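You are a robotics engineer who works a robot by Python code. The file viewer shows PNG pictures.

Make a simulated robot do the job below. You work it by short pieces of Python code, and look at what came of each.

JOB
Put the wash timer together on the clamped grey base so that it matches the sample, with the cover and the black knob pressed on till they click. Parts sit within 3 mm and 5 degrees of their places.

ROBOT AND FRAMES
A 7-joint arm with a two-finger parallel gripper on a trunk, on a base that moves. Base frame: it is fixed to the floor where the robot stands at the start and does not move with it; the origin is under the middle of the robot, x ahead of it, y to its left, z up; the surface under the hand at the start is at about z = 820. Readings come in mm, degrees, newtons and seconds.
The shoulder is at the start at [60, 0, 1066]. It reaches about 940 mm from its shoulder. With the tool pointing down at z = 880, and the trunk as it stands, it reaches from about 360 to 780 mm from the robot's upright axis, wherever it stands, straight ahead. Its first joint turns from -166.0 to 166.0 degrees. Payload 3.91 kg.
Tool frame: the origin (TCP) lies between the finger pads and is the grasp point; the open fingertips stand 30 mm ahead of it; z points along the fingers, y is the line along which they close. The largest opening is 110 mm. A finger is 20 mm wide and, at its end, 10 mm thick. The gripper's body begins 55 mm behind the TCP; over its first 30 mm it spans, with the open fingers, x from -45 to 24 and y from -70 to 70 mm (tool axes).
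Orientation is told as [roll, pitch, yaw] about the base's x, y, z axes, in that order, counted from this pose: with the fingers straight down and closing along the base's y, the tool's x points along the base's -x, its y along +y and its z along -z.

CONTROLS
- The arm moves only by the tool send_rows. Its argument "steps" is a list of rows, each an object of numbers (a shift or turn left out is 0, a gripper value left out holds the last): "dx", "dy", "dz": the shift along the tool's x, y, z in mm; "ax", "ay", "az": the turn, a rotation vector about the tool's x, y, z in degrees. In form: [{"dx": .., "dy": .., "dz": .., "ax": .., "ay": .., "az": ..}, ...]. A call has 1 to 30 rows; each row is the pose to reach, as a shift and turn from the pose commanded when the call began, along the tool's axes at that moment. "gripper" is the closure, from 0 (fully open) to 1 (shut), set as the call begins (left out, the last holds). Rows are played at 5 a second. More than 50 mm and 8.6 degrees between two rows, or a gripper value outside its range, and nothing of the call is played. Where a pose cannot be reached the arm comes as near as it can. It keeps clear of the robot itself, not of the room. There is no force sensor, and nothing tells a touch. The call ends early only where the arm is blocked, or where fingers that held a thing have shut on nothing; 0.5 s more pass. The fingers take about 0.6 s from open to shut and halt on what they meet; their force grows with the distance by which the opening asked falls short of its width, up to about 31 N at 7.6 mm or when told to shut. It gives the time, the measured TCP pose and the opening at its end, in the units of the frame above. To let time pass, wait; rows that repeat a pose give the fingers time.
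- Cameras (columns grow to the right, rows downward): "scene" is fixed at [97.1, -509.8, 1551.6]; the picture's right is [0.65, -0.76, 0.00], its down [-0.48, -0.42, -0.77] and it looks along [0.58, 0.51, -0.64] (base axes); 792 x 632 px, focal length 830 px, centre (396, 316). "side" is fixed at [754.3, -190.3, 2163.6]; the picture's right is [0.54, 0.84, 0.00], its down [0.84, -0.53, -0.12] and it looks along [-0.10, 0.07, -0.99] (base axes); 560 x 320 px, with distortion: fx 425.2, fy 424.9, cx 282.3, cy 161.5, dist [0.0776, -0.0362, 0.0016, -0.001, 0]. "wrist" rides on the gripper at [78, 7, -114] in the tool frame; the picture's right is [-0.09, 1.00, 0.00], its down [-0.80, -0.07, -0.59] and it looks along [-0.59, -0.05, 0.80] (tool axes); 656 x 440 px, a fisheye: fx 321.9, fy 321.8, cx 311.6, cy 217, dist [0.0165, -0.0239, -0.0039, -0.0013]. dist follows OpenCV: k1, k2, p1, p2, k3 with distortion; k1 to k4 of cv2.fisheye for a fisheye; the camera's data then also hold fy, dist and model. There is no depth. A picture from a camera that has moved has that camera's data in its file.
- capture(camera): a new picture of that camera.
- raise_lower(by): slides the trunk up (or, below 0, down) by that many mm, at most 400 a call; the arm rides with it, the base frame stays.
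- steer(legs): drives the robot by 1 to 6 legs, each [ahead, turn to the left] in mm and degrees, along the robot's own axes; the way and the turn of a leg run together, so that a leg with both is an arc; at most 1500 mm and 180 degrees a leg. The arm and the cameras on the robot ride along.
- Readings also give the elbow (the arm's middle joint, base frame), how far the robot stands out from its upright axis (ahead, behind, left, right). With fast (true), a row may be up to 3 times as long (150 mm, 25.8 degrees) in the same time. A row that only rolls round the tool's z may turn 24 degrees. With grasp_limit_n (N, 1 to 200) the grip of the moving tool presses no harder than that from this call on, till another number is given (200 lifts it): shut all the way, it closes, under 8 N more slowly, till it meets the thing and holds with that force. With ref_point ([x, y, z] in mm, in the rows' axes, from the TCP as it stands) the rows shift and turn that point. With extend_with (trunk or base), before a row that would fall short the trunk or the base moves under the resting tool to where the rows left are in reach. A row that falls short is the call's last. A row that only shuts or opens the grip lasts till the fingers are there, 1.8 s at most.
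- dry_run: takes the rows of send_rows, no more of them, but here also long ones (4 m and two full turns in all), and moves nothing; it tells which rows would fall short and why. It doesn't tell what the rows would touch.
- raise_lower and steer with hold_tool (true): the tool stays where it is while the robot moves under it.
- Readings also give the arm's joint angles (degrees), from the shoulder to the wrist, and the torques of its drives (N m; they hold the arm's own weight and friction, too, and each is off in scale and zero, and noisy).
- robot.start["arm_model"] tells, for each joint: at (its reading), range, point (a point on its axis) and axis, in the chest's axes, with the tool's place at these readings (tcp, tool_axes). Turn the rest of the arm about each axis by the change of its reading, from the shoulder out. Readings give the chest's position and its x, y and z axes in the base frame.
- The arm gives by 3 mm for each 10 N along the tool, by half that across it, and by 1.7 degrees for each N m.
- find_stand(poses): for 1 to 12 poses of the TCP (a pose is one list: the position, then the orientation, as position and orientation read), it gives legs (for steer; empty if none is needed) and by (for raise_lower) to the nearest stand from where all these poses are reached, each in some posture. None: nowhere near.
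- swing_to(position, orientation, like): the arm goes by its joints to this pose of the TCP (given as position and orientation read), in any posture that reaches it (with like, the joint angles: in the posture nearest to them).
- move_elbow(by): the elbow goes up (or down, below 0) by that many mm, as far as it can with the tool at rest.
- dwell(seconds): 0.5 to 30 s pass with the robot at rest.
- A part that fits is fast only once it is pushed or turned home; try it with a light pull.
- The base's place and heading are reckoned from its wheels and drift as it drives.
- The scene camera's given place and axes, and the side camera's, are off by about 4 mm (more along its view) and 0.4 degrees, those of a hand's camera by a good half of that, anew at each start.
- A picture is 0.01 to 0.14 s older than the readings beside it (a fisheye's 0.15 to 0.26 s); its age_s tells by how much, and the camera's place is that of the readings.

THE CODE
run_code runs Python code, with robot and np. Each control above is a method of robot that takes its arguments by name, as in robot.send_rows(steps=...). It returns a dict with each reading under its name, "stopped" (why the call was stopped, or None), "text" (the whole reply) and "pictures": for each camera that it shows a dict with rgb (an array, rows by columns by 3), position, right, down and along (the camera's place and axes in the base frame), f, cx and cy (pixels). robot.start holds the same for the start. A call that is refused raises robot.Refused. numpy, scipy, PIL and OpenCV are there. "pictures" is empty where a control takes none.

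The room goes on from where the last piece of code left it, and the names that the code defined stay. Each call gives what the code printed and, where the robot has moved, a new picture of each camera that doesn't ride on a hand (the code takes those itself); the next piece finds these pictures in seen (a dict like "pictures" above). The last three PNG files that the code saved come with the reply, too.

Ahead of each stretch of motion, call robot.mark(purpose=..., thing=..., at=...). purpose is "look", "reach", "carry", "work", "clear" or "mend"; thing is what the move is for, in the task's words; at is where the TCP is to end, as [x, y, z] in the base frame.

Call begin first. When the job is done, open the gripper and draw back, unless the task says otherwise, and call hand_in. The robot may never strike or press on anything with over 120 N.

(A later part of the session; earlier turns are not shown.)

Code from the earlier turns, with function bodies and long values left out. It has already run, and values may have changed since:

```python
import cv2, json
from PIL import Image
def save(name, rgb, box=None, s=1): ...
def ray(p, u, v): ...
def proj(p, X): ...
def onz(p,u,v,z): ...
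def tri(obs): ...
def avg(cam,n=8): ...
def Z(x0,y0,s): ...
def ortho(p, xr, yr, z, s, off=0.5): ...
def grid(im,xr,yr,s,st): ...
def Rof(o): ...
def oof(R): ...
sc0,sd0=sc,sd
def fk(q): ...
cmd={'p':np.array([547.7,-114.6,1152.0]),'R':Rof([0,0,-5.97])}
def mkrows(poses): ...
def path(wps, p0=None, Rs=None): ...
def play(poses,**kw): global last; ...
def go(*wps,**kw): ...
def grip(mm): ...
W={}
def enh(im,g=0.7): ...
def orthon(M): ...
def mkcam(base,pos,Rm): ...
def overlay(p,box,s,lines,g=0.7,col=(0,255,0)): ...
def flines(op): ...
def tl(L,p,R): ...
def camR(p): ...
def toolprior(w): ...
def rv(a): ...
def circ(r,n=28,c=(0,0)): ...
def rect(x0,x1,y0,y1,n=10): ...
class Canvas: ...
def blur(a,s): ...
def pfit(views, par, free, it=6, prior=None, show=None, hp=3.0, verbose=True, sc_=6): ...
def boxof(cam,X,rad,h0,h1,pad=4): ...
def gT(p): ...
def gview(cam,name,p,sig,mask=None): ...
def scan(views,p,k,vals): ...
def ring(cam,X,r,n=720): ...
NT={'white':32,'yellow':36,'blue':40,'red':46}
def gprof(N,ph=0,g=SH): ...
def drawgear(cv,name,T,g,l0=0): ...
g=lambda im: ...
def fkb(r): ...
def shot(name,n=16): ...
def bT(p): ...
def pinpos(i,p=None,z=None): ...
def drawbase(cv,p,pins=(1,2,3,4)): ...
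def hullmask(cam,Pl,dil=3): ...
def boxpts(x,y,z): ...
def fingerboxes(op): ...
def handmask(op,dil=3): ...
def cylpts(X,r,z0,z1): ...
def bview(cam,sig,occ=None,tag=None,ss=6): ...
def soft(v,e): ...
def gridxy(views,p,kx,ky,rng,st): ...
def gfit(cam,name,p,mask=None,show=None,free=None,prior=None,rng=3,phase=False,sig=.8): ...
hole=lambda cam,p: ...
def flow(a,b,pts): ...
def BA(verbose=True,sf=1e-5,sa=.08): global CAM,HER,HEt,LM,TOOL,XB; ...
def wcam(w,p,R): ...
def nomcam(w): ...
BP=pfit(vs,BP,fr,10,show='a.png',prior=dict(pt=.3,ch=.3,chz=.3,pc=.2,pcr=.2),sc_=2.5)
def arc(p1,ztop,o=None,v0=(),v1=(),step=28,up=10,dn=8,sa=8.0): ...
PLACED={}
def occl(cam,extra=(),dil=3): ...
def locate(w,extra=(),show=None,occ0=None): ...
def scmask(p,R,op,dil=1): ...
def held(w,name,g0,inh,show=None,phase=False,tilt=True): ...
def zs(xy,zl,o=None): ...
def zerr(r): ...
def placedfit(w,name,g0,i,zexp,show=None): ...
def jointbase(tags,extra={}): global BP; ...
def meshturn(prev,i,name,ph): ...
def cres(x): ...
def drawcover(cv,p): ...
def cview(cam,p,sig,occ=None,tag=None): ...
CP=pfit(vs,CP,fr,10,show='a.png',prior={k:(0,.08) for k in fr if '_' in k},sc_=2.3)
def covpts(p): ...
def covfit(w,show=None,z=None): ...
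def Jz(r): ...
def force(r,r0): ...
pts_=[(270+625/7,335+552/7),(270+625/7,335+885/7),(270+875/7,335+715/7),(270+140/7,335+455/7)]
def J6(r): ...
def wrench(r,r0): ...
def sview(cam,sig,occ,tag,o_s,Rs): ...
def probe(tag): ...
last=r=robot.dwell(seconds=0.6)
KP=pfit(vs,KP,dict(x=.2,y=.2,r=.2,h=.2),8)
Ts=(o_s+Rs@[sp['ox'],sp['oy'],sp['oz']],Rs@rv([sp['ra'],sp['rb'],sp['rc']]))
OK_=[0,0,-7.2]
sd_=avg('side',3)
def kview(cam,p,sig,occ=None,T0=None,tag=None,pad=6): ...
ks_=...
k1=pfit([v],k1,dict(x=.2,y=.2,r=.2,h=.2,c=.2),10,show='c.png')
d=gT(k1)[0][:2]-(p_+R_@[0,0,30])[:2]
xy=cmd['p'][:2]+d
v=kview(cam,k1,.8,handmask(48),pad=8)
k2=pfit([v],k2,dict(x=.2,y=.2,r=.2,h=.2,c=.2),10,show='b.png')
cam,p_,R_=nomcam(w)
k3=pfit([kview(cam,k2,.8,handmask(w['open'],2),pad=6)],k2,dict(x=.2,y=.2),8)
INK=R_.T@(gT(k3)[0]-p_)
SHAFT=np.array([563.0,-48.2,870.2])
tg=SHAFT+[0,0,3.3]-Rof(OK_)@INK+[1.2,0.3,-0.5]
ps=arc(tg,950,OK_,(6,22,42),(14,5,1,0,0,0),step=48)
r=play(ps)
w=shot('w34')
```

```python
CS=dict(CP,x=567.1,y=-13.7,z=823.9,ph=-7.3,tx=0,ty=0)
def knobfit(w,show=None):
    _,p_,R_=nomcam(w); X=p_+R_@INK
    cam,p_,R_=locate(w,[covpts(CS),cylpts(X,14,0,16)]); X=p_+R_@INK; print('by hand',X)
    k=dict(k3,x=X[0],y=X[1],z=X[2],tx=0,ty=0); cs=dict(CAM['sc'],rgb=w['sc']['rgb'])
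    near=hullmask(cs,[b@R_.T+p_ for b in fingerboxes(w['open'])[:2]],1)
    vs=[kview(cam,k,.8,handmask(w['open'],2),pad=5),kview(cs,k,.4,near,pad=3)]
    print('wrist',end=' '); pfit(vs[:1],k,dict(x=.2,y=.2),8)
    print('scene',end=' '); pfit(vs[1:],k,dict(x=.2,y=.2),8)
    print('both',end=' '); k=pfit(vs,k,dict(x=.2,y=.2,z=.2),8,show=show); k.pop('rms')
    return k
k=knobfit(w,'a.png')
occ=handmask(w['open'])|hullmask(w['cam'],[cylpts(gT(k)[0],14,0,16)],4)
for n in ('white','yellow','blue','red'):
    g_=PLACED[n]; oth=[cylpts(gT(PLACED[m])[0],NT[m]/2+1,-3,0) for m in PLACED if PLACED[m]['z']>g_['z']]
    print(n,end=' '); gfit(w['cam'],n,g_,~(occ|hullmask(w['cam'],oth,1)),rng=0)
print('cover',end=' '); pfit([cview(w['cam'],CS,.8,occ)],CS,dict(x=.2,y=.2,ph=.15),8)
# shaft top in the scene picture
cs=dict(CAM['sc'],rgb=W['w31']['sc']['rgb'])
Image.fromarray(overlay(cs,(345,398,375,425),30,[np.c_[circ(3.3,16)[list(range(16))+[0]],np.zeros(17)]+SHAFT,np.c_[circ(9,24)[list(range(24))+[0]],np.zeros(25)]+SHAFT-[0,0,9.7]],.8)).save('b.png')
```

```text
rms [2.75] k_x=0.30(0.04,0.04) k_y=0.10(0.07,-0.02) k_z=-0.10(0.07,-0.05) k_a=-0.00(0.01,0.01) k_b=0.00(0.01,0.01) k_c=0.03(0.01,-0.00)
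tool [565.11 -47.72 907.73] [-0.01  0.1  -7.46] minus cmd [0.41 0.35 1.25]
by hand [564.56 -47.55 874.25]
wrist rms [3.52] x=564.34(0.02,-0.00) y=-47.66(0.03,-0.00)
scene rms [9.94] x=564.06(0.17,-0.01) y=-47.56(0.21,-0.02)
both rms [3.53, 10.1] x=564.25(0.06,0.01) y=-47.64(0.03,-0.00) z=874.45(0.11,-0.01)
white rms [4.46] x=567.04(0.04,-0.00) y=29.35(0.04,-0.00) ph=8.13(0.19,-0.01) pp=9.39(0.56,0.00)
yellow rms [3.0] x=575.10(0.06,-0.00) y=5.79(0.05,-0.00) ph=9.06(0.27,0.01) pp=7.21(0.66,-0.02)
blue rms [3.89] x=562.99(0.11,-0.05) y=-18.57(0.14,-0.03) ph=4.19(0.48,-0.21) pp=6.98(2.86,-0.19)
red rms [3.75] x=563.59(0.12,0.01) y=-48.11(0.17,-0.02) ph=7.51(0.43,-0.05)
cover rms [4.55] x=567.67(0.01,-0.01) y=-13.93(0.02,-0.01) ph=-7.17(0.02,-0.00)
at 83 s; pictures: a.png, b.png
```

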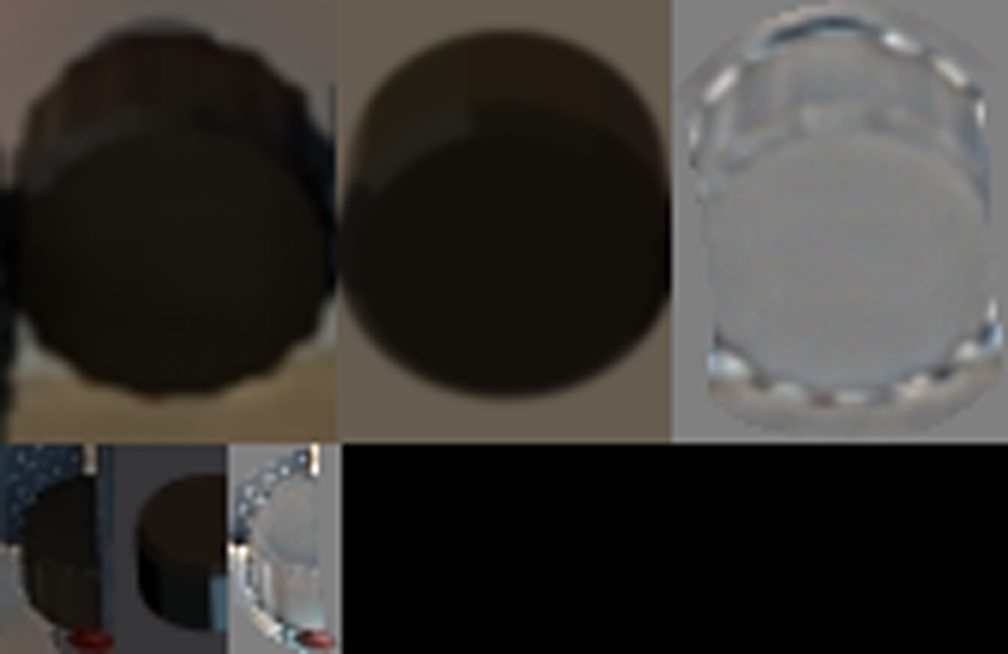

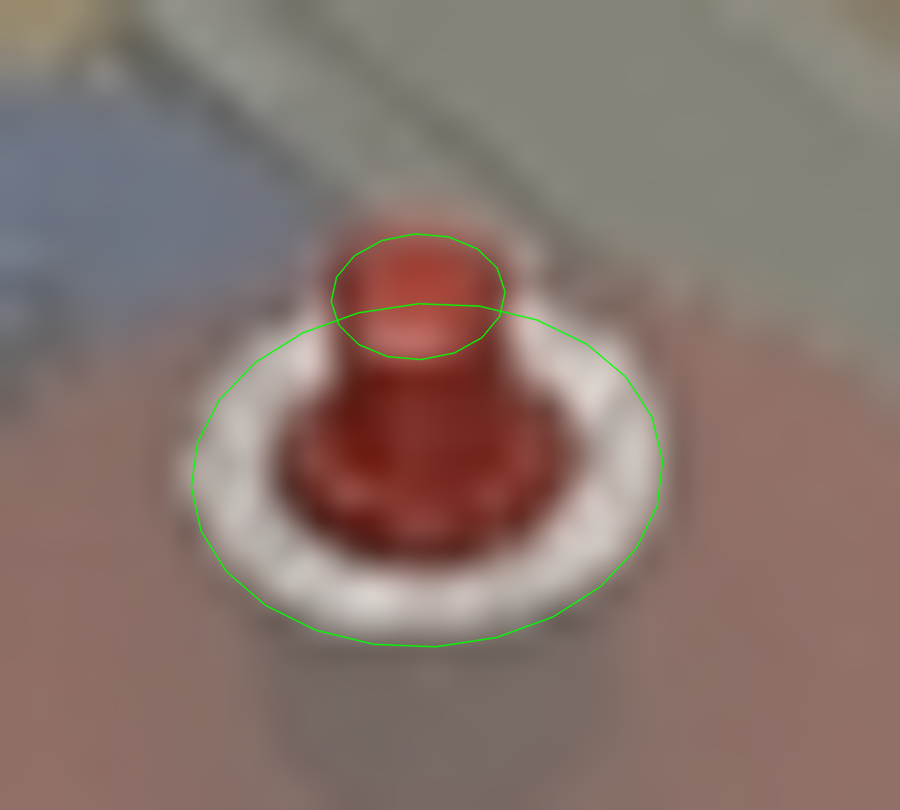

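```python
xy=(563.8,-48.55)
r=play(zs(xy,[905.2,904.3,904.2]))
w=shot('w35'); k=knobfit(w); r0=last
```

```text
t 83.7 cmd [563.8  -48.55 904.2 ] [ 0.   0.  -7.2] read [563.9, -47.0, 904.4] [0.0, 0.2, -7.5] open 26.6 stopped None 
  tq [0.43, -12.79, 1.02, -3.81, 0.08, 0.09, -0.03] q [11.6, 21.2, 13.4, 133.3, -10.9, 26.5, 12.1]
w35 cam-derived tcp [564.56 -49.   903.69] [ 0.01  0.15 -7.43] fk [563.75 -49.47 905.15] [-0.03  0.06 -7.37]
rms [2.74] k_x=-0.84(0.05,0.01) k_y=0.12(0.08,-0.03) k_z=0.06(0.08,-0.00) k_a=0.00(0.01,0.00) k_b=-0.00(0.01,0.00) k_c=-0.01(0.02,-0.00)
tool [563.23 -48.37 904.48] [ 0.01  0.15 -7.44] minus cmd [-0.57  0.18  0.28]
by hand [562.64 -48.19 870.99]
wrist rms [3.59] x=562.70(0.02,0.00) y=-48.24(0.02,0.00)
scene rms [8.35] x=562.85(0.12,-0.00) y=-47.97(0.15,0.00)
both rms [3.6, 8.36] x=562.62(0.05,-0.02) y=-48.23(0.03,0.00) z=871.19(0.10,0.05)
at 84 s; pictures: scene, side
```

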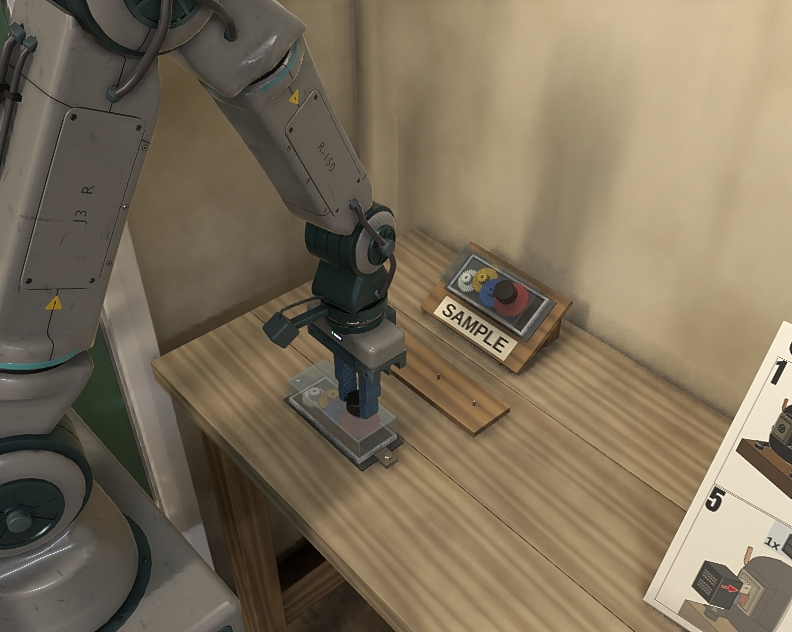

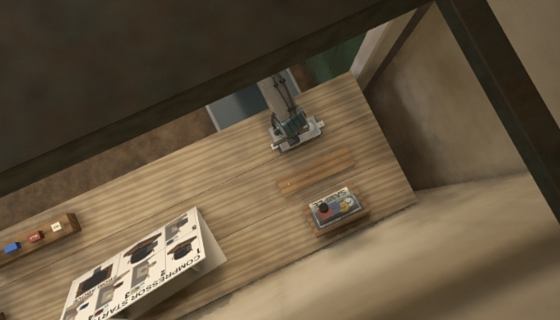

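```python
xy=(564.25,-48.5)
r=play(zs(xy,[902.8,901,899,897,895.5])); F=wrench(r,r0); print(F,zerr(r))
w=shot('w36'); k=knobfit(w)
if k['z']<866.5:
    robot.mark(purpose='work',thing='black knob',at=[563,-48,896])
    r=play(zs(xy,[892,888.5,885.5,884,884])); print(wrench(r,r0),zerr(r))
    w=shot('w37'); k=knobfit(w)
save('a.png',enh(w['rgb']),(170,50,560,270),3.6)
save('b.png',enh(w['sc']['rgb'],.7),(270,335,415,480),7)
```

```text
t 85.0 cmd [564.25 -48.5  895.5 ] [ 0.   0.  -7.2] read [562.9, -47.4, 897.6] [-0.1, 0.1, -7.5] open 26.6 stopped None 
  tq [0.06, -12.57, 0.96, -3.22, 0.04, -0.04, -0.04] q [10.8, 22.4, 12.8, 133.5, -11.5, 25.2, 13.0]
[ 1.55 -0.69  1.34  0.23  0.45 -0.01] 1.6405899214108786
w36 cam-derived tcp [563.43 -48.79 897.94] [-0.08  0.05 -7.5 ] fk [563.37 -47.87 896.91] [-0.03  0.15 -7.47]
rms [3.16] k_x=0.44(0.04,-0.01) k_y=0.00(0.07,-0.00) k_z=0.07(0.08,0.04) k_a=0.00(0.01,0.00) k_b=-0.00(0.01,-0.00) k_c=0.03(0.01,-0.00)
tool [563.68 -47.97 897.56] [-0.08  0.05 -7.47] minus cmd [-0.57  0.53  2.06]
by hand [563.15 -47.85 864.08]
wrist rms [3.58] x=563.19(0.02,0.00) y=-47.90(0.02,0.00)
scene rms [7.19] x=562.99(0.09,-0.00) y=-47.83(0.12,-0.00)
both rms [3.6, 7.39] x=563.16(0.05,0.01) y=-47.89(0.02,-0.00) z=864.12(0.09,-0.02)
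t 86.1 cmd [564.25 -48.5  884.  ] [ 0.   0.  -7.2] read [563.3, -48.7, 893.4] [0.1, -0.2, -7.4] open 26.7 stopped None 
  tq [0.5, -5.36, 0.5, 0.54, 0.04, -0.04, -0.06] q [10.5, 23.1, 12.4, 133.4, -11.8, 24.3, 13.2]
[ 2.17 -0.07 21.68  0.02  0.59 -0.03] 8.967368422648747
w37 cam-derived tcp [564.12 -48.49 893.7 ] [-0.01 -0.29 -7.46] fk [565.32 -48.38 892.75] [ 0.02 -0.14 -7.48]
rms [3.72] k_x=0.17(0.04,0.04) k_y=0.23(0.08,-0.02) k_z=0.37(0.08,0.03) k_a=-0.01(0.01,0.01) k_b=0.01(0.01,0.01) k_c=0.07(0.01,0.00)
tool [564.43 -48.21 893.65] [-0.02 -0.29 -7.39] minus cmd [0.18 0.29 9.65]
by hand [564.1  -48.08 860.16]
wrist rms [3.33] x=564.62(0.01,0.01) y=-48.31(0.02,-0.01)
scene rms [7.64] x=565.33(0.11,-0.00) y=-46.38(0.15,0.01)
both rms [3.31, 11.33] x=564.50(0.05,-0.02) y=-48.28(0.02,0.01) z=860.38(0.08,0.07)
at 86 s; pictures: scene, side, a.png, b.png
```

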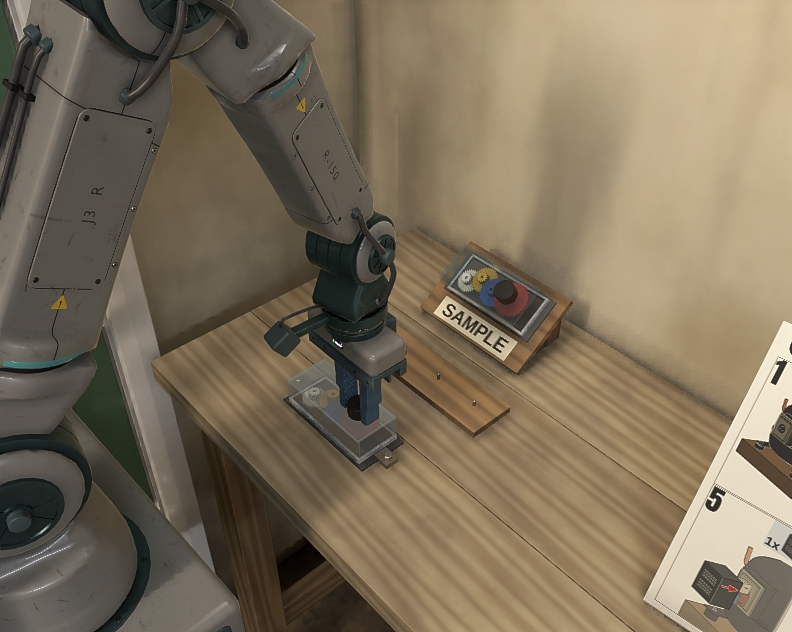

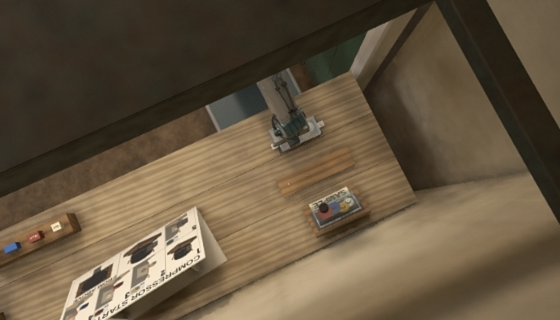

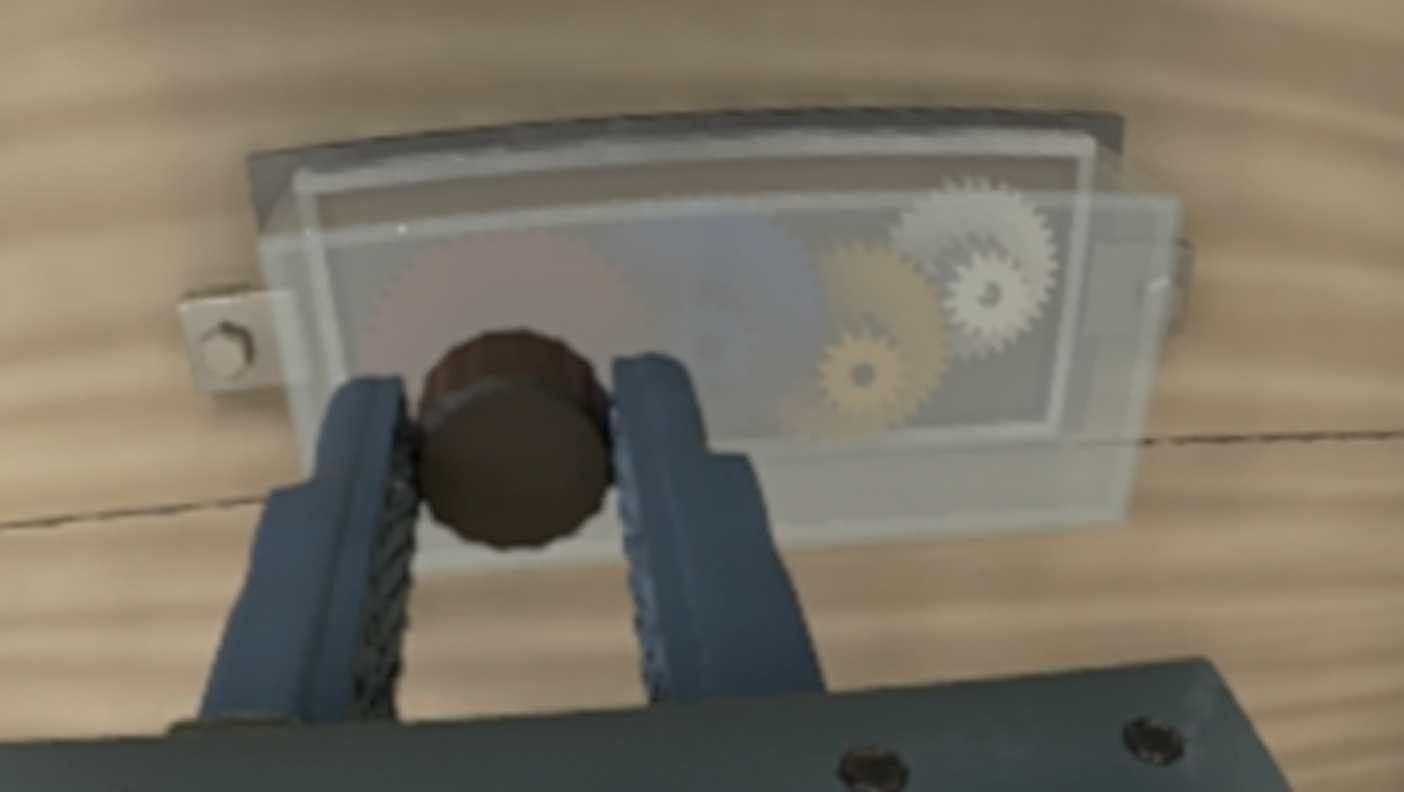

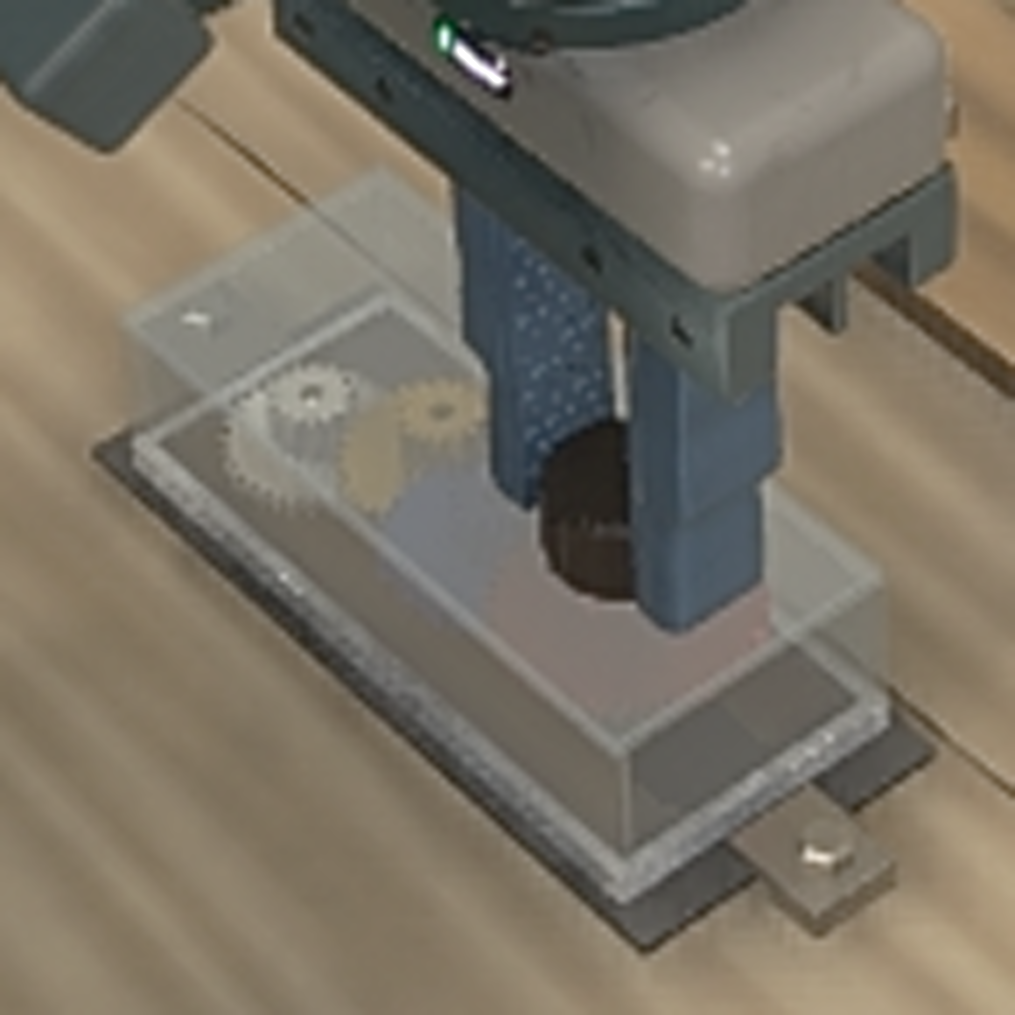

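```python
def kfit2(w,z0,show=None,free=dict(x=.2,y=.2,z=.2)):
    cam=w['cam']; p_,R_=w['T']; k=dict(k3,x=563.2,y=-48.2,z=z0,tx=0,ty=0); cs=dict(CAM['sc'],rgb=w['sc']['rgb'])
    near=hullmask(cs,[b@R_.T+p_ for b in fingerboxes(w['open'])[:2]],1)
    return pfit([kview(cam,k,.8,handmask(w['open'],2),pad=5),kview(cs,k,.4,near,pad=3)],k,free,20,show=show)
for t,z0 in (('w36',864),('w37',862)):
    kfit2(W[t],z0,'a.png'); kfit2(W[t],z0,None,dict(x=.2,y=.2,z=.2,tx=1,ty=1))
print('sample',BP['bz']+ks_['z']+ks_['h'],'mine is z +',k3['h'])
```

```text
rms [3.59, 7.54] x=563.11(0.05,0.01) y=-47.90(0.02,-0.00) z=864.25(0.09,-0.01)
rms [3.55, 7.53] x=563.01(0.05,-0.09) y=-47.65(0.04,0.07) z=864.59(0.10,0.15) tx=2.36(0.36,0.49) ty=-0.63(0.30,0.06)
rms [3.41, 9.18] x=563.92(0.05,-0.03) y=-48.14(0.02,0.01) z=861.80(0.08,0.08)
rms [3.39, 9.25] x=563.87(0.05,0.03) y=-47.97(0.04,-0.01) z=861.87(0.09,0.03) tx=1.96(0.35,-0.07) ty=0.24(0.30,-0.31)
sample 878.9053198583928 mine is z + 15.848014498257143
at 86 s; pictures: a.png
```

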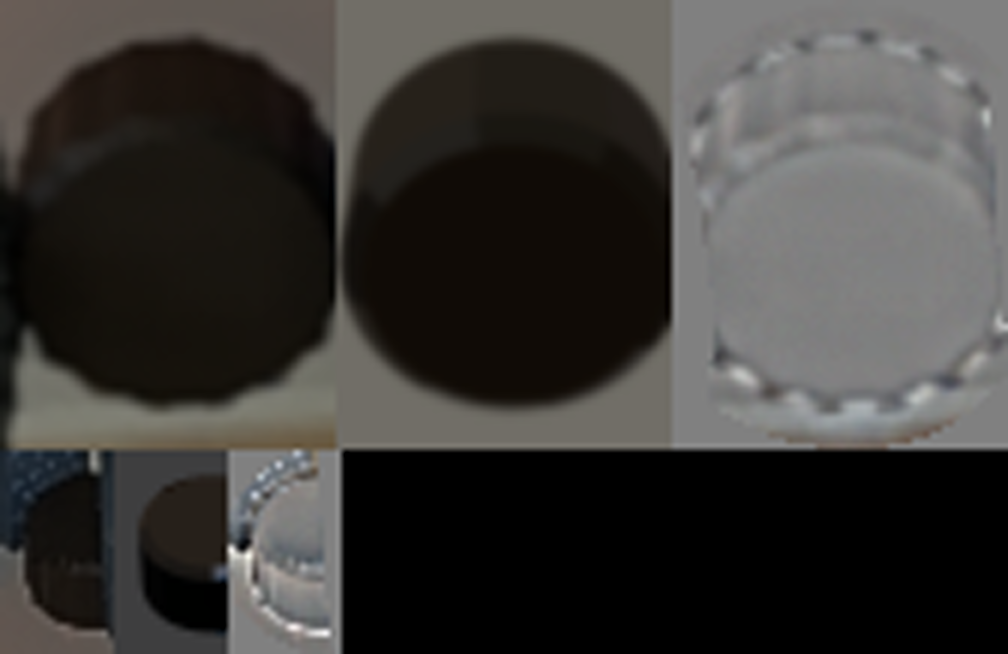

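```python
def kprobe(tag):
    w=shot(tag); a=W['w37']['sc']['rgb']; b=w['sc']['rgb']; P=lambda L:[(270+u/7,335+v/7) for u,v in L]
    print('  wrench',wrench(last,r0),'hand mm',-flow(a,b,P([(592,256),(680,328)]))[:,1]/.72)
    _,p_,R_=nomcam(w); locate(w,[covpts(CS),cylpts(p_+R_@INK,14,0,18)]); kfit2(w,862.3)
    cs=dict(CAM['sc'],rgb=b); occ=scmask(p_,R_,w['open'],2)|hullmask(cs,[cylpts(np.array([563,-48,862]),14,0,16)],2)
    print('  red',end=' '); pfit([gview(cs,'red',PLACED['red'],.4,~occ)],dict(PLACED['red'],x=563,y=-48.3),dict(z=.2),10)
    print('  cover px',flow(a,b,P([(625,885),(140,455),(875,715)]))[:,1]); return w
xy=(564.1,-48.5)
r=play(zs(xy,[888,891.5,893.2,894.1,894.5,894.5])); w=kprobe('w38')
save('b.png',np.concatenate([enh(W[t]['sc']['rgb'][385:470,325:405],.7) for t in('w37','w38')],1),None,9)
```

```text
t 87.4 cmd [564.1 -48.5 894.5] [ 0.   0.  -7.2] read [563.0, -48.0, 895.8] [0.0, -0.2, -7.4] open 26.7 stopped None 
  tq [-0.04, -12.87, 1.43, -2.17, 0.26, 0.99, -0.01] q [10.5, 22.6, 12.4, 133.8, -11.7, 24.4, 13.1]
w38 cam-derived tcp [563.98 -48.4  894.93] [-0.12 -0.23 -7.46] fk [562.87 -48.28 894.57] [-0.06 -0.13 -7.43]
  wrench [ 3.61 -1.6  -2.64  0.04 -0.2   0.02] hand mm [0.47 0.69]
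rms [3.18] k_x=0.17(0.04,-0.00) k_y=0.01(0.06,-0.12) k_z=0.26(0.07,-0.05) k_a=-0.00(0.01,0.02) k_b=-0.01(0.01,0.00) k_c=0.11(0.01,0.01)
tool [563.5  -48.08 895.37] [-0.13 -0.24 -7.35] minus cmd [-0.6   0.42  0.87]
rms [3.45, 7.44] x=563.29(0.05,0.05) y=-48.12(0.02,-0.01) z=863.59(0.08,-0.09)
  red rms [7.63] z=847.80(0.31,-0.01)
  cover px [ 0.02 -0.    0.  ]
at 87 s; pictures: scene, side, b.png
```

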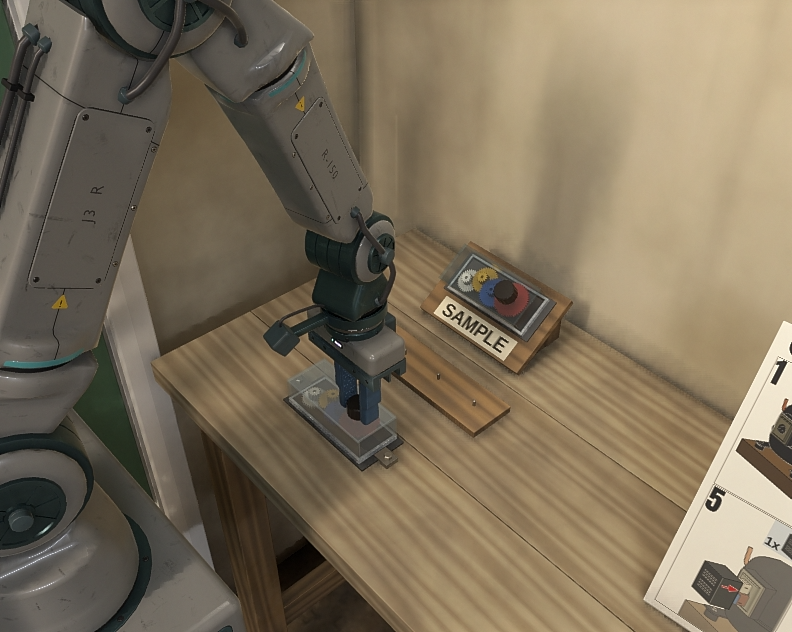

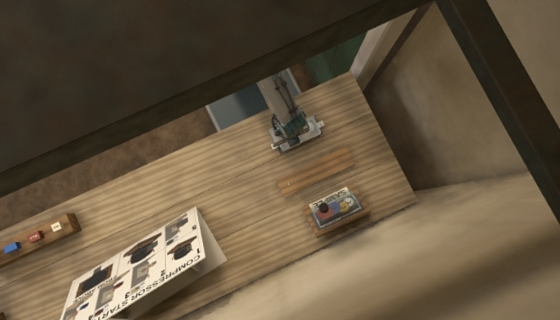

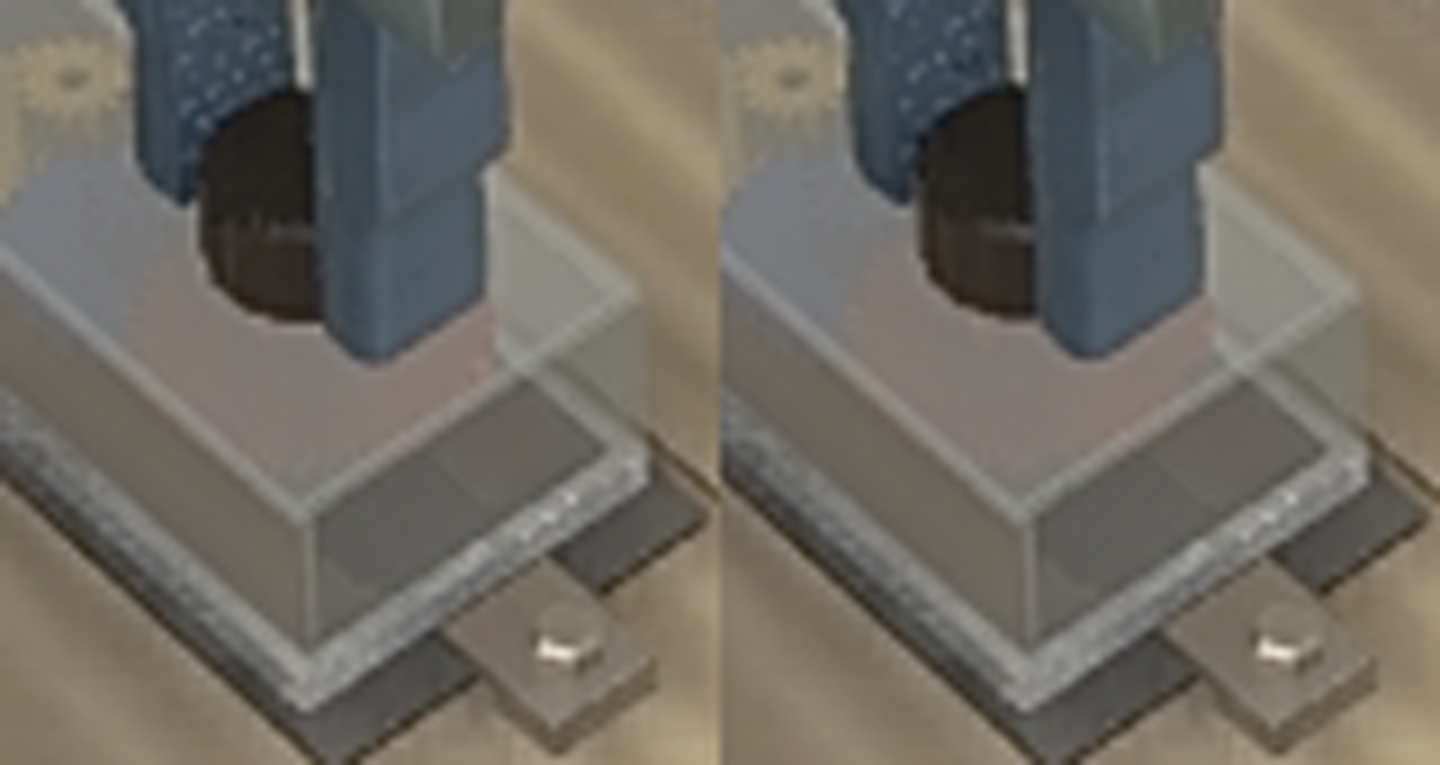

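```python
def chroma(im): 
    f=im.astype(np.float32); c=128+6*(f[...,0]-f[...,1]); return np.stack([c]*3,-1)
def redfit(w,show=None):
    p_,R_=w['T']; cs=dict(CAM['sc'],rgb=chroma(w['sc']['rgb'])); cw=dict(w['cam'],rgb=chroma(w['rgb'])); g=dict(PLACED['red'],x=563,y=-48.3,z=848.1,tx=0,ty=0,r=23.2)
    kn=[cylpts(np.array([563,-48,861]),14,0,30)]; bl=[cylpts(gT(PLACED['blue'])[0],21,-3,0)]
    vs=[]
    for cam,occ,sig in ((cs,scmask(p_,R_,w['open'],2),.7),(cw,handmask(w['open']),1.)):
        m=hullmask(cam,[cylpts(gT(g)[0],24,-3,0)],5)&~occ&~hullmask(cam,kn,3)&~(hullmask(cam,bl,1)); ys,xs=np.nonzero(m); box=(xs.min(),ys.min(),xs.max()+1,ys.max()+1)
        def draw(p,cam=cam,box=box):
            cv=Canvas(cam,box); cv.prism(circ(p['r'],48),-1,0,gT(p),1,1); return cv
        vs.append(dict(rgb=cam['rgb'],box=box,sig=sig,draw=draw,mask=lambda cv,m=m,box=box:m[box[1]:box[3],box[0]:box[2]]))
    return vs,g
for t in ('w34','w35','w36','w37','w38'):
    vs,g=redfit(W[t]); print(t,W[t]['T'][0])
    pfit(vs[:1],g,dict(x=.2,y=.2),8); pfit(vs[1:],g,dict(x=.2,y=.2),8); pfit(vs,g,dict(x=.2,y=.2,z=.2),8,show='a.png')
save('b.png',np.concatenate([np.clip((W[t]['rgb'][95:215,260:365].astype(float)-50)*3,0,255).astype(np.uint8) for t in('w36','w37','w38')],1),None,4.6)
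```

```text
w34 [565.11 -47.72 907.73]
rms [9.76] x=563.70(0.15,-0.00) y=-48.27(0.16,-0.03)
rms [6.76] x=564.36(0.05,0.01) y=-48.30(0.07,0.01)
rms [9.81, 6.76] x=564.34(0.07,0.01) y=-48.26(0.06,-0.00) z=847.98(0.19,-0.01)
w35 [563.23 -48.37 904.48]
rms [9.82] x=563.78(0.17,-0.03) y=-48.40(0.17,0.00)
rms [5.93] x=564.40(0.05,0.01) y=-48.53(0.07,0.01)
rms [9.88, 5.93] x=564.34(0.08,0.01) y=-48.48(0.07,-0.00) z=848.18(0.21,0.01)
w36 [563.68 -47.97 897.56]
rms [7.93] x=563.47(0.19,-0.01) y=-48.65(0.17,0.01)
rms [5.8] x=564.12(0.05,0.00) y=-48.75(0.08,-0.00)
rms [8.04, 5.81] x=564.06(0.08,0.01) y=-48.70(0.07,-0.00) z=848.15(0.21,-0.02)
w37 [564.43 -48.21 893.65]
rms [7.91] x=564.47(0.20,0.01) y=-48.59(0.18,-0.01)
rms [5.61] x=563.66(0.05,0.00) y=-48.26(0.07,0.00)
rms [8.2, 5.61] x=563.70(0.09,0.01) y=-48.29(0.07,-0.00) z=848.13(0.22,-0.02)
w38 [563.5  -48.08 895.37]
rms [6.9] x=563.55(0.19,0.01) y=-47.79(0.18,0.00)
rms [5.88] x=563.85(0.05,0.00) y=-48.89(0.08,0.00)
rms [6.97, 5.86] x=563.42(0.08,-0.01) y=-48.66(0.07,0.01) z=849.35(0.21,0.03)
at 87 s; pictures: a.png, b.png
```

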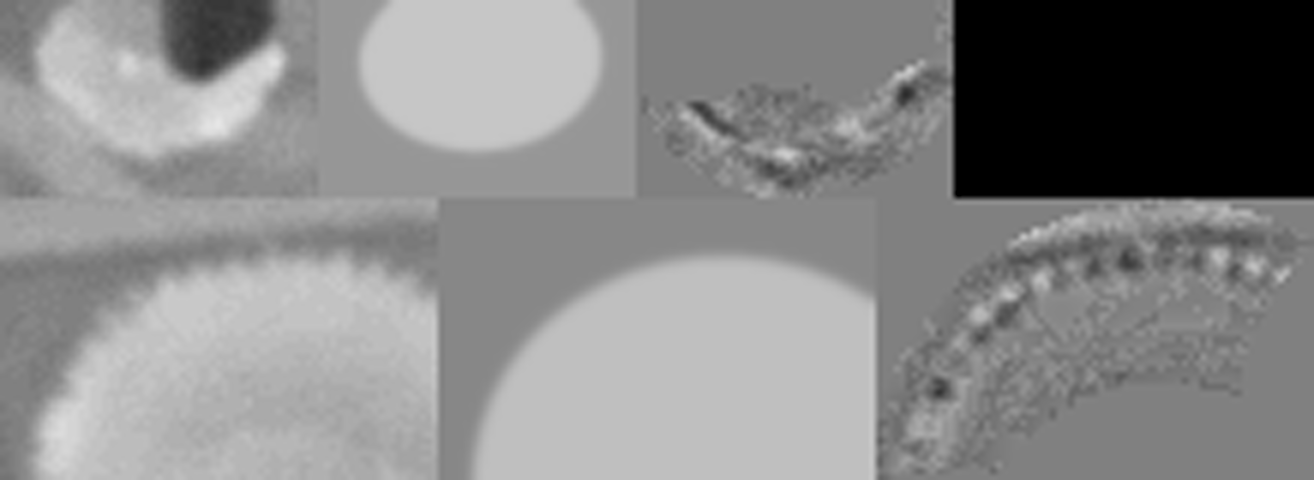

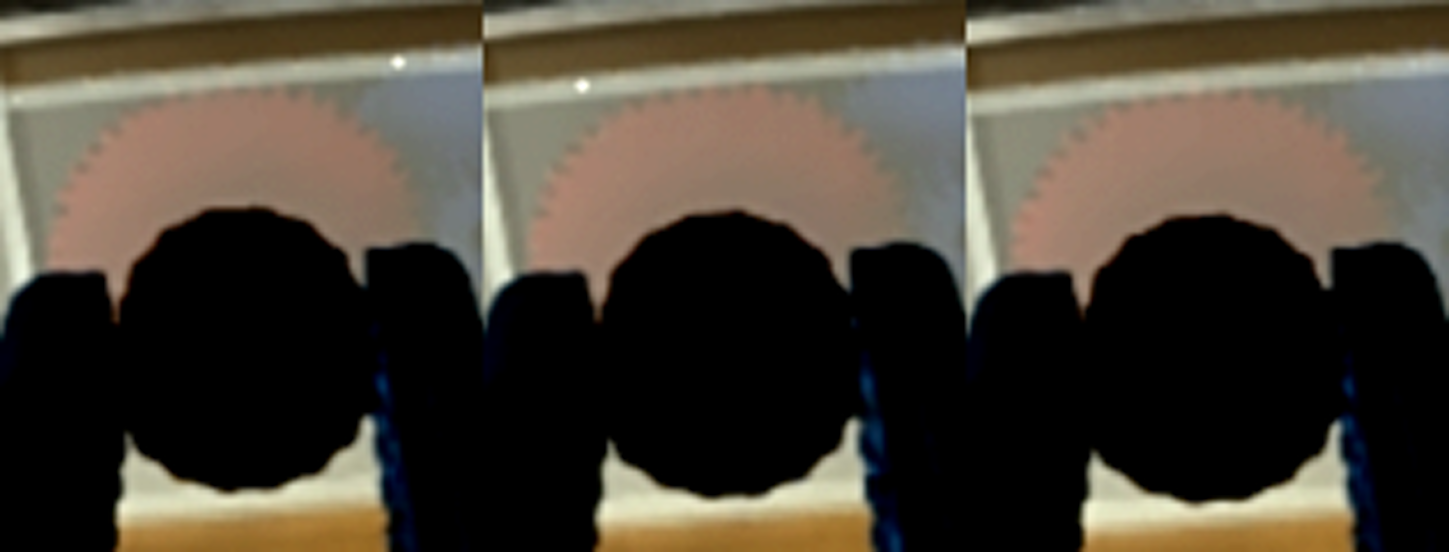

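```python
r=play(zs(xy,[895.2,895.7,895.7,895.7])); w=kprobe('w39')
vs,g=redfit(w); pfit(vs,g,dict(x=.2,y=.2,z=.2),8)
P=lambda L:[(270+u/7,335+v/7) for u,v in L]
print('38->39 hand px',flow(W['w38']['sc']['rgb'],w['sc']['rgb'],P([(592,256),(680,328),(670,625)])))
print('wrist px',flow(W['w38']['rgb'],w['rgb'],[(233,147),(444,131),(409,153)]))
```

```text
t 88.3 cmd [564.1 -48.5 895.7] [ 0.   0.  -7.2] read [563.1, -48.3, 896.0] [0.2, -0.1, -7.4] open 26.7 stopped None 
  tq [0.19, -14.0, 0.24, -2.94, -0.09, 0.84, 0.01] q [10.9, 22.6, 12.7, 133.7, -11.5, 24.5, 12.7]
w39 cam-derived tcp [562.59 -49.67 894.97] [-0.04 -0.12 -7.44] fk [563.39 -48.55 895.02] [ 0.11 -0.13 -7.35]
  wrench [ 3.33  0.   -4.32  0.63 -0.02  0.04] hand mm [0.77 0.62]
rms [3.35] k_x=0.40(0.04,0.00) k_y=0.55(0.07,-0.05) k_z=0.34(0.08,-0.02) k_a=-0.00(0.01,0.01) k_b=-0.00(0.01,-0.00) k_c=0.09(0.01,0.01)
tool [563.46 -48.18 895.68] [-0.04 -0.12 -7.35] minus cmd [-0.64  0.32 -0.02]
rms [3.42, 7.84] x=563.14(0.05,0.00) y=-48.16(0.02,-0.00) z=864.01(0.08,-0.00)
  red rms [7.54] z=847.79(0.30,0.00)
  cover px [-0.02 -0.06  0.  ]
rms [6.81, 5.88] x=563.50(0.08,0.00) y=-48.74(0.07,-0.01) z=849.02(0.21,0.00)
38->39 hand px [[ 0.2  -0.19]
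 [ 0.26  0.04]
 [ 0.16 -0.05]]
wrist px [[ 0.28 -0.08]
 [-0.04 -0.19]
 [ 0.02 -0.24]]
at 88 s; pictures: scene, side
```

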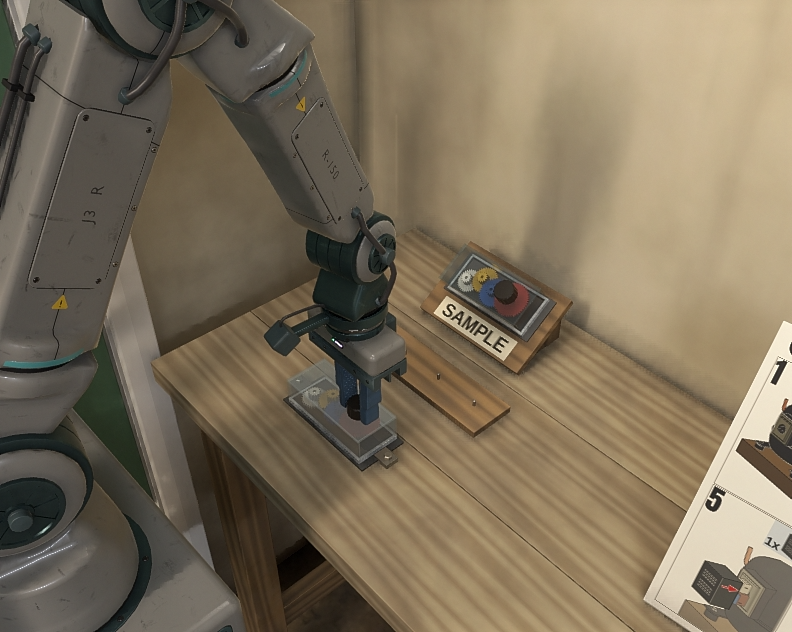

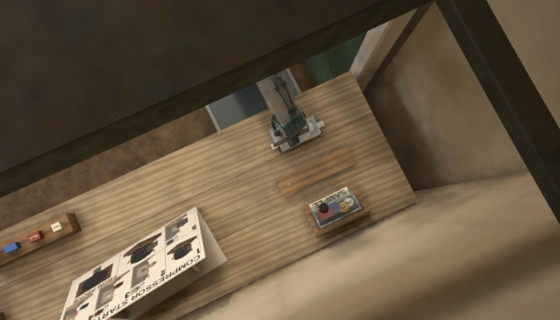

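```python
xy=(564.75,-48.5)
r=play(zs(xy,[895.9,895.9,895.9])); w=kprobe('w40')
vs,g=redfit(w); pfit(vs,g,dict(x=.2,y=.2,z=.2),8)
print('39->40 hand px',flow(W['w39']['sc']['rgb'],w['sc']['rgb'],P([(592,256),(680,328),(670,625)])))
print('wrist px',flow(W['w39']['rgb'],w['rgb'],[(233,147),(444,131),(409,153)]))
for t in ('w35','w36','w37'):
    ww=W[t]; cs=dict(CAM['sc'],rgb=ww['sc']['rgb']); occ=scmask(*ww['T'],ww['open'],2)|scmask(*w['T'],27,2)|hullmask(cs,[cylpts(np.array([563,-48,862]),14,0,30)],2)
    print(t,end=' '); pfit([gview(cs,'red',PLACED['red'],.4,~occ)],dict(PLACED['red'],x=563,y=-48.3),dict(z=.2),10)
```

```text
t 89.0 cmd [564.75 -48.5  895.9 ] [ 0.   0.  -7.2] read [563.4, -48.3, 896.0] [0.0, 0.0, -7.4] open 26.7 stopped None 
  tq [0.24, -13.99, 1.15, -3.98, 0.09, 0.35, -0.01] q [10.8, 22.7, 12.6, 133.5, -11.5, 24.8, 12.8]
w40 cam-derived tcp [564.88 -48.71 895.49] [ 0.02  0.15 -7.38] fk [563.77 -48.84 894.98] [ 0.03  0.07 -7.46]
  wrench [ 0.88 -0.54 -3.96  0.16 -0.08  0.02] hand mm [1.43 1.09]
rms [3.14] k_x=0.28(0.04,0.00) k_y=0.08(0.06,-0.01) k_z=-0.06(0.07,-0.02) k_a=-0.00(0.01,0.00) k_b=-0.00(0.01,-0.00) k_c=0.01(0.01,0.00)
tool [564.31 -48.53 895.44] [ 0.02  0.15 -7.37] minus cmd [-0.44 -0.03 -0.46]
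rms [3.34, 8.79] x=563.83(0.05,0.00) y=-48.45(0.02,0.00) z=863.84(0.08,0.00)
  red rms [7.6] z=847.99(0.31,-0.04)
  cover px [-0.03 -0.05  0.  ]
rms [6.46, 6.07] x=564.03(0.08,0.01) y=-48.92(0.07,-0.01) z=848.93(0.19,-0.02)
39->40 hand px [[ 0.14 -0.45]
 [ 0.22 -0.33]
 [ 0.12 -0.06]]
wrist px [[ 0.19 -0.13]
 [ 0.01 -0.19]
 [ 0.13 -0.21]]
w35 rms [7.41] z=847.99(0.29,0.03)
w36 rms [7.43] z=848.03(0.28,-0.04)
w37 rms [7.61] z=847.81(0.31,-0.00)
at 89 s; pictures: scene, side
```

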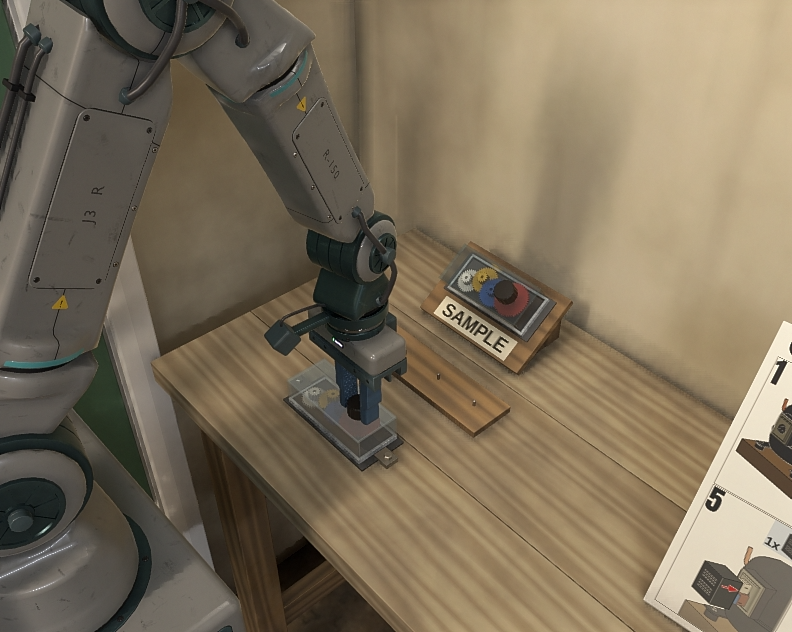

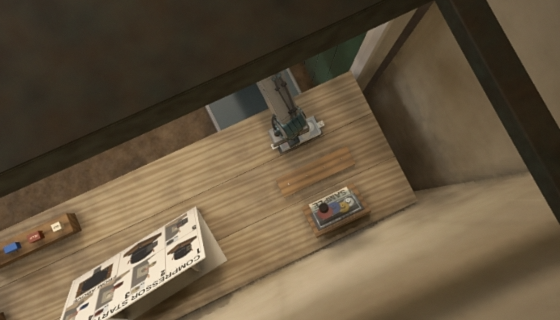

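```python
def ecc(a,b,m):
    a=a.astype(np.float32);b=b.astype(np.float32); hp=lambda x:blur(x,.6)-blur(x,2.5); a=hp(a);b=hp(b); d=np.zeros(2)
    gx=cv2.Sobel(a,cv2.CV_32F,1,0,ksize=1)/2; gy=cv2.Sobel(a,cv2.CV_32F,0,1,ksize=1)/2
    for _ in range(25):
        bw=cv2.warpAffine(b,np.float32([[1,0,d[0]],[0,1,d[1]]]),a.shape[1::-1],flags=cv2.INTER_CUBIC|cv2.WARP_INVERSE_MAP)
        s=np.linalg.lstsq(np.stack([gx[m].ravel(),gy[m].ravel(),a[m].ravel()],1),(bw-a)[m].ravel(),rcond=None)[0]; d-=0.7*s[:2]
    return d
ref=W['w37']; cam=ref['cam']; cs=CAM['sc']
def ringmask(cam,X,r,a0,a1,th):
    m=np.zeros(cam['rgb'].shape[:2],np.uint8); a=np.radians(np.linspace(a0,a1,40)); uv=proj(cam,np.c_[r*np.cos(a),r*np.sin(a),0*a]+X)
    cv2.polylines(m,[np.round(uv-.5).astype(np.int32)],False,1,th); return m>0
XR=np.array([563,-48.3,848.1]); XK=np.array([563.5,-48.2,862.])
mR=ringmask(cam,XR,23,120,150,7)|ringmask(cam,XR,23,200,255,7); mK=ringmask(cam,XK,13.7,125,220,7)
sR=ringmask(cs,XR,23,215,305,5); sK=ringmask(cs,XK,13.7,140,215,5)
ch=lambda im:chroma(im)[...,0]
for t in ('w36','w38','w39','w40'):
    ww=W[t]; pr=lambda X:proj(ww['cam'],X)[0]-proj(cam,X)[0]
    print(t,'wrist: red',ecc(ref['rgb'],ww['rgb'],mR),ecc(ch(ref['rgb']),ch(ww['rgb']),mR),'if it stayed',pr(XR+[-15,-5,0]),'knob',ecc(ref['rgb'],ww['rgb'],mK),
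      'yellow',ecc(ref['rgb'],ww['rgb'],ringmask(cam,pinpos(2)+[0,0,5],4,0,360,14)),pr(pinpos(2)+[0,0,5]))
    print('    scene: red',ecc(ch(ref['sc']['rgb']),ch(ww['sc']['rgb']),sR|ringmask(cs,XR,23,140,215,5)),'knob',ecc(ref['sc']['rgb'],ww['sc']['rgb'],sK))
print('scene px per mm',[proj(cs,XR+e)[0]-proj(cs,XR)[0] for e in np.eye(3)],'wrist',[proj(cam,XR+e+[-15,0,0])[0]-proj(cam,XR+[-15,0,0])[0] for e in np.eye(3)])
```

```text
w36 wrist: red [0.83 0.02] [ 0.32 -0.22] if it stayed [ 0.35 -0.84] knob [ 0.18 -0.96] yellow [-1.08 -0.07] [-1.94 -1.38]
    scene: red [-0.11  0.09] knob [-0.62 -0.52]
w38 wrist: red [0.3  0.37] [0.03 0.42] if it stayed [0.51 0.48] knob [0.03 0.64] yellow [0.4  1.17] [-0.7   0.35]
    scene: red [-0.4  -0.44] knob [-0.25 -0.25]
w39 wrist: red [0.45 0.29] [0.05 0.43] if it stayed [0.64 0.45] knob [0.02 0.64] yellow [0.43 0.95] [-0.82  0.24]
    scene: red [-0.16 -0.06] knob [-0.16 -0.36]
w40 wrist: red [0.6  0.21] [0.08 0.42] if it stayed [ 0.82 -0.59] knob [0.05 0.65] yellow [0.66 0.82] [-0.35 -0.69]
    scene: red [-0.2  -0.07] knob [-0.11 -0.44]
scene px per mm [array([ 0.59, -0.48]), array([-0.63, -0.42]), array([-0.03, -0.6 ])] wrist [array([0.42, 1.71]), array([ 1.85, -0.38]), array([-0.04,  0.68])]
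at 89 s; pictures: none, as the robot has not moved
```

```python
r=play(zs(xy,[894,893]))
robot.mark(purpose='clear',thing='black knob',at=[545,-46,1010])
r=play(zs(xy,[893,893]),gripper=grip(60))
assert r['opening']>45
r=go(([564.75,-48.5,900],None,8),([564.75,-48.5,918],None,18),([548,-46.5,1000],None,30),([545,-46,1010],None,12),([545,-46,1010],None,12))
w=shot('w41')
KF=dict(k3,x=563.2,y=-48.2,z=862.8)
locate(w,[covpts(CS),cylpts(gT(KF)[0],14,0,18)]); cs=dict(CAM['sc'],rgb=w['sc']['rgb'])
print('knob',end=' '); kf=pfit([kview(w['cam'],KF,.8,handmask(w['open'],2),pad=4),kview(cs,KF,.4,None,pad=3)],KF,dict(x=.2,y=.2,z=.2),15)
ko=lambda c:hullmask(c,[cylpts(gT(KF)[0],14,0,16)],3)
print('cover',end=' '); pfit([cview(cs,CS,.35,ko(cs)),cview(w['cam'],CS,.8,handmask(w['open'])|ko(w['cam']))],CS,dict(x=.2,y=.2,z=.2,ph=.15,tx=.2,ty=.3),12)
print('cover px since pressed',flow(W['p4']['sc']['rgb'],w['sc']['rgb'],pts_[1:]))
print('sign, sample, rack px since start',flow(sc0['rgb'],w['sc']['rgb'],[(715,498),(778,370),(474,326),(476,432)]))
save('a.png',enh(w['sc']['rgb'],.85),(270,230,590,485),4)
save('b.png',enh(w['rgb']),(220,40,480,260),5)
```

```text
t 89.7 cmd [564.75 -48.5  893.  ] [ 0.   0.  -7.2] read [563.4, -47.9, 895.8] [-0.1, 0.0, -7.4] open 26.7 stopped None 
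  tq [-0.3, -13.56, 1.41, -2.82, 0.2, 0.29, -0.01] q [10.5, 22.7, 12.5, 133.5, -11.7, 24.8, 13.1]
t 90.4 cmd [564.75 -48.5  893.  ] [ 0.   0.  -7.2] read [563.4, -47.6, 895.4] [-0.1, -0.1, -7.4] open 59.9 stopped None 
  tq [0.49, -13.25, 1.34, -3.68, 0.14, 0.09, -0.04] q [10.4, 22.8, 12.4, 133.5, -11.7, 24.7, 13.2]
t 92.1 cmd [ 545.  -46. 1010.] [ 0.   0.  -7.2] read [543.2, -45.4, 1010.8] [-0.1, -0.1, -7.4] open 59.9 stopped None 
  tq [0.37, -8.89, 0.16, -5.54, 0.11, 0.09, -0.04] q [15.3, 4.6, 16.5, 131.8, -2.1, 43.8, 4.1]
w41 cam-derived tcp [ 543.7   -46.9  1009.89] [-0.06  0.01 -7.52] fk [ 543.55  -46.46 1010.45] [-0.14 -0.01 -7.41]
rms [3.57] k_x=1.11(0.07,-0.00) k_y=1.21(0.10,0.03) k_z=-0.07(0.09,-0.01) k_a=-0.00(0.01,-0.00) k_b=0.00(0.01,-0.00) k_c=0.01(0.02,0.00)
tool [ 544.6   -45.03 1010.31] [-0.06  0.01 -7.51] minus cmd [-0.4   0.97  0.31]
knob rms [3.07, 7.17] x=563.54(0.04,0.01) y=-48.01(0.02,0.00) z=862.75(0.08,-0.01)
cover rms [8.85, 4.8] x=567.67(0.03,0.00) y=-13.62(0.03,-0.00) z=824.30(0.05,0.01) ph=-7.29(0.03,0.00) tx=0.08(0.05,0.01) ty=-0.60(0.06,-0.02)
cover px since pressed [[ 0.1   0.09]
 [ 0.07  0.03]
 [51.34 13.52]]
sign, sample, rack px since start [[-0.   -0.  ]
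 [ 0.    0.  ]
 [-0.    0.  ]
 [-0.01 -0.  ]]
at 92 s; pictures: scene, side, a.png, b.png
```

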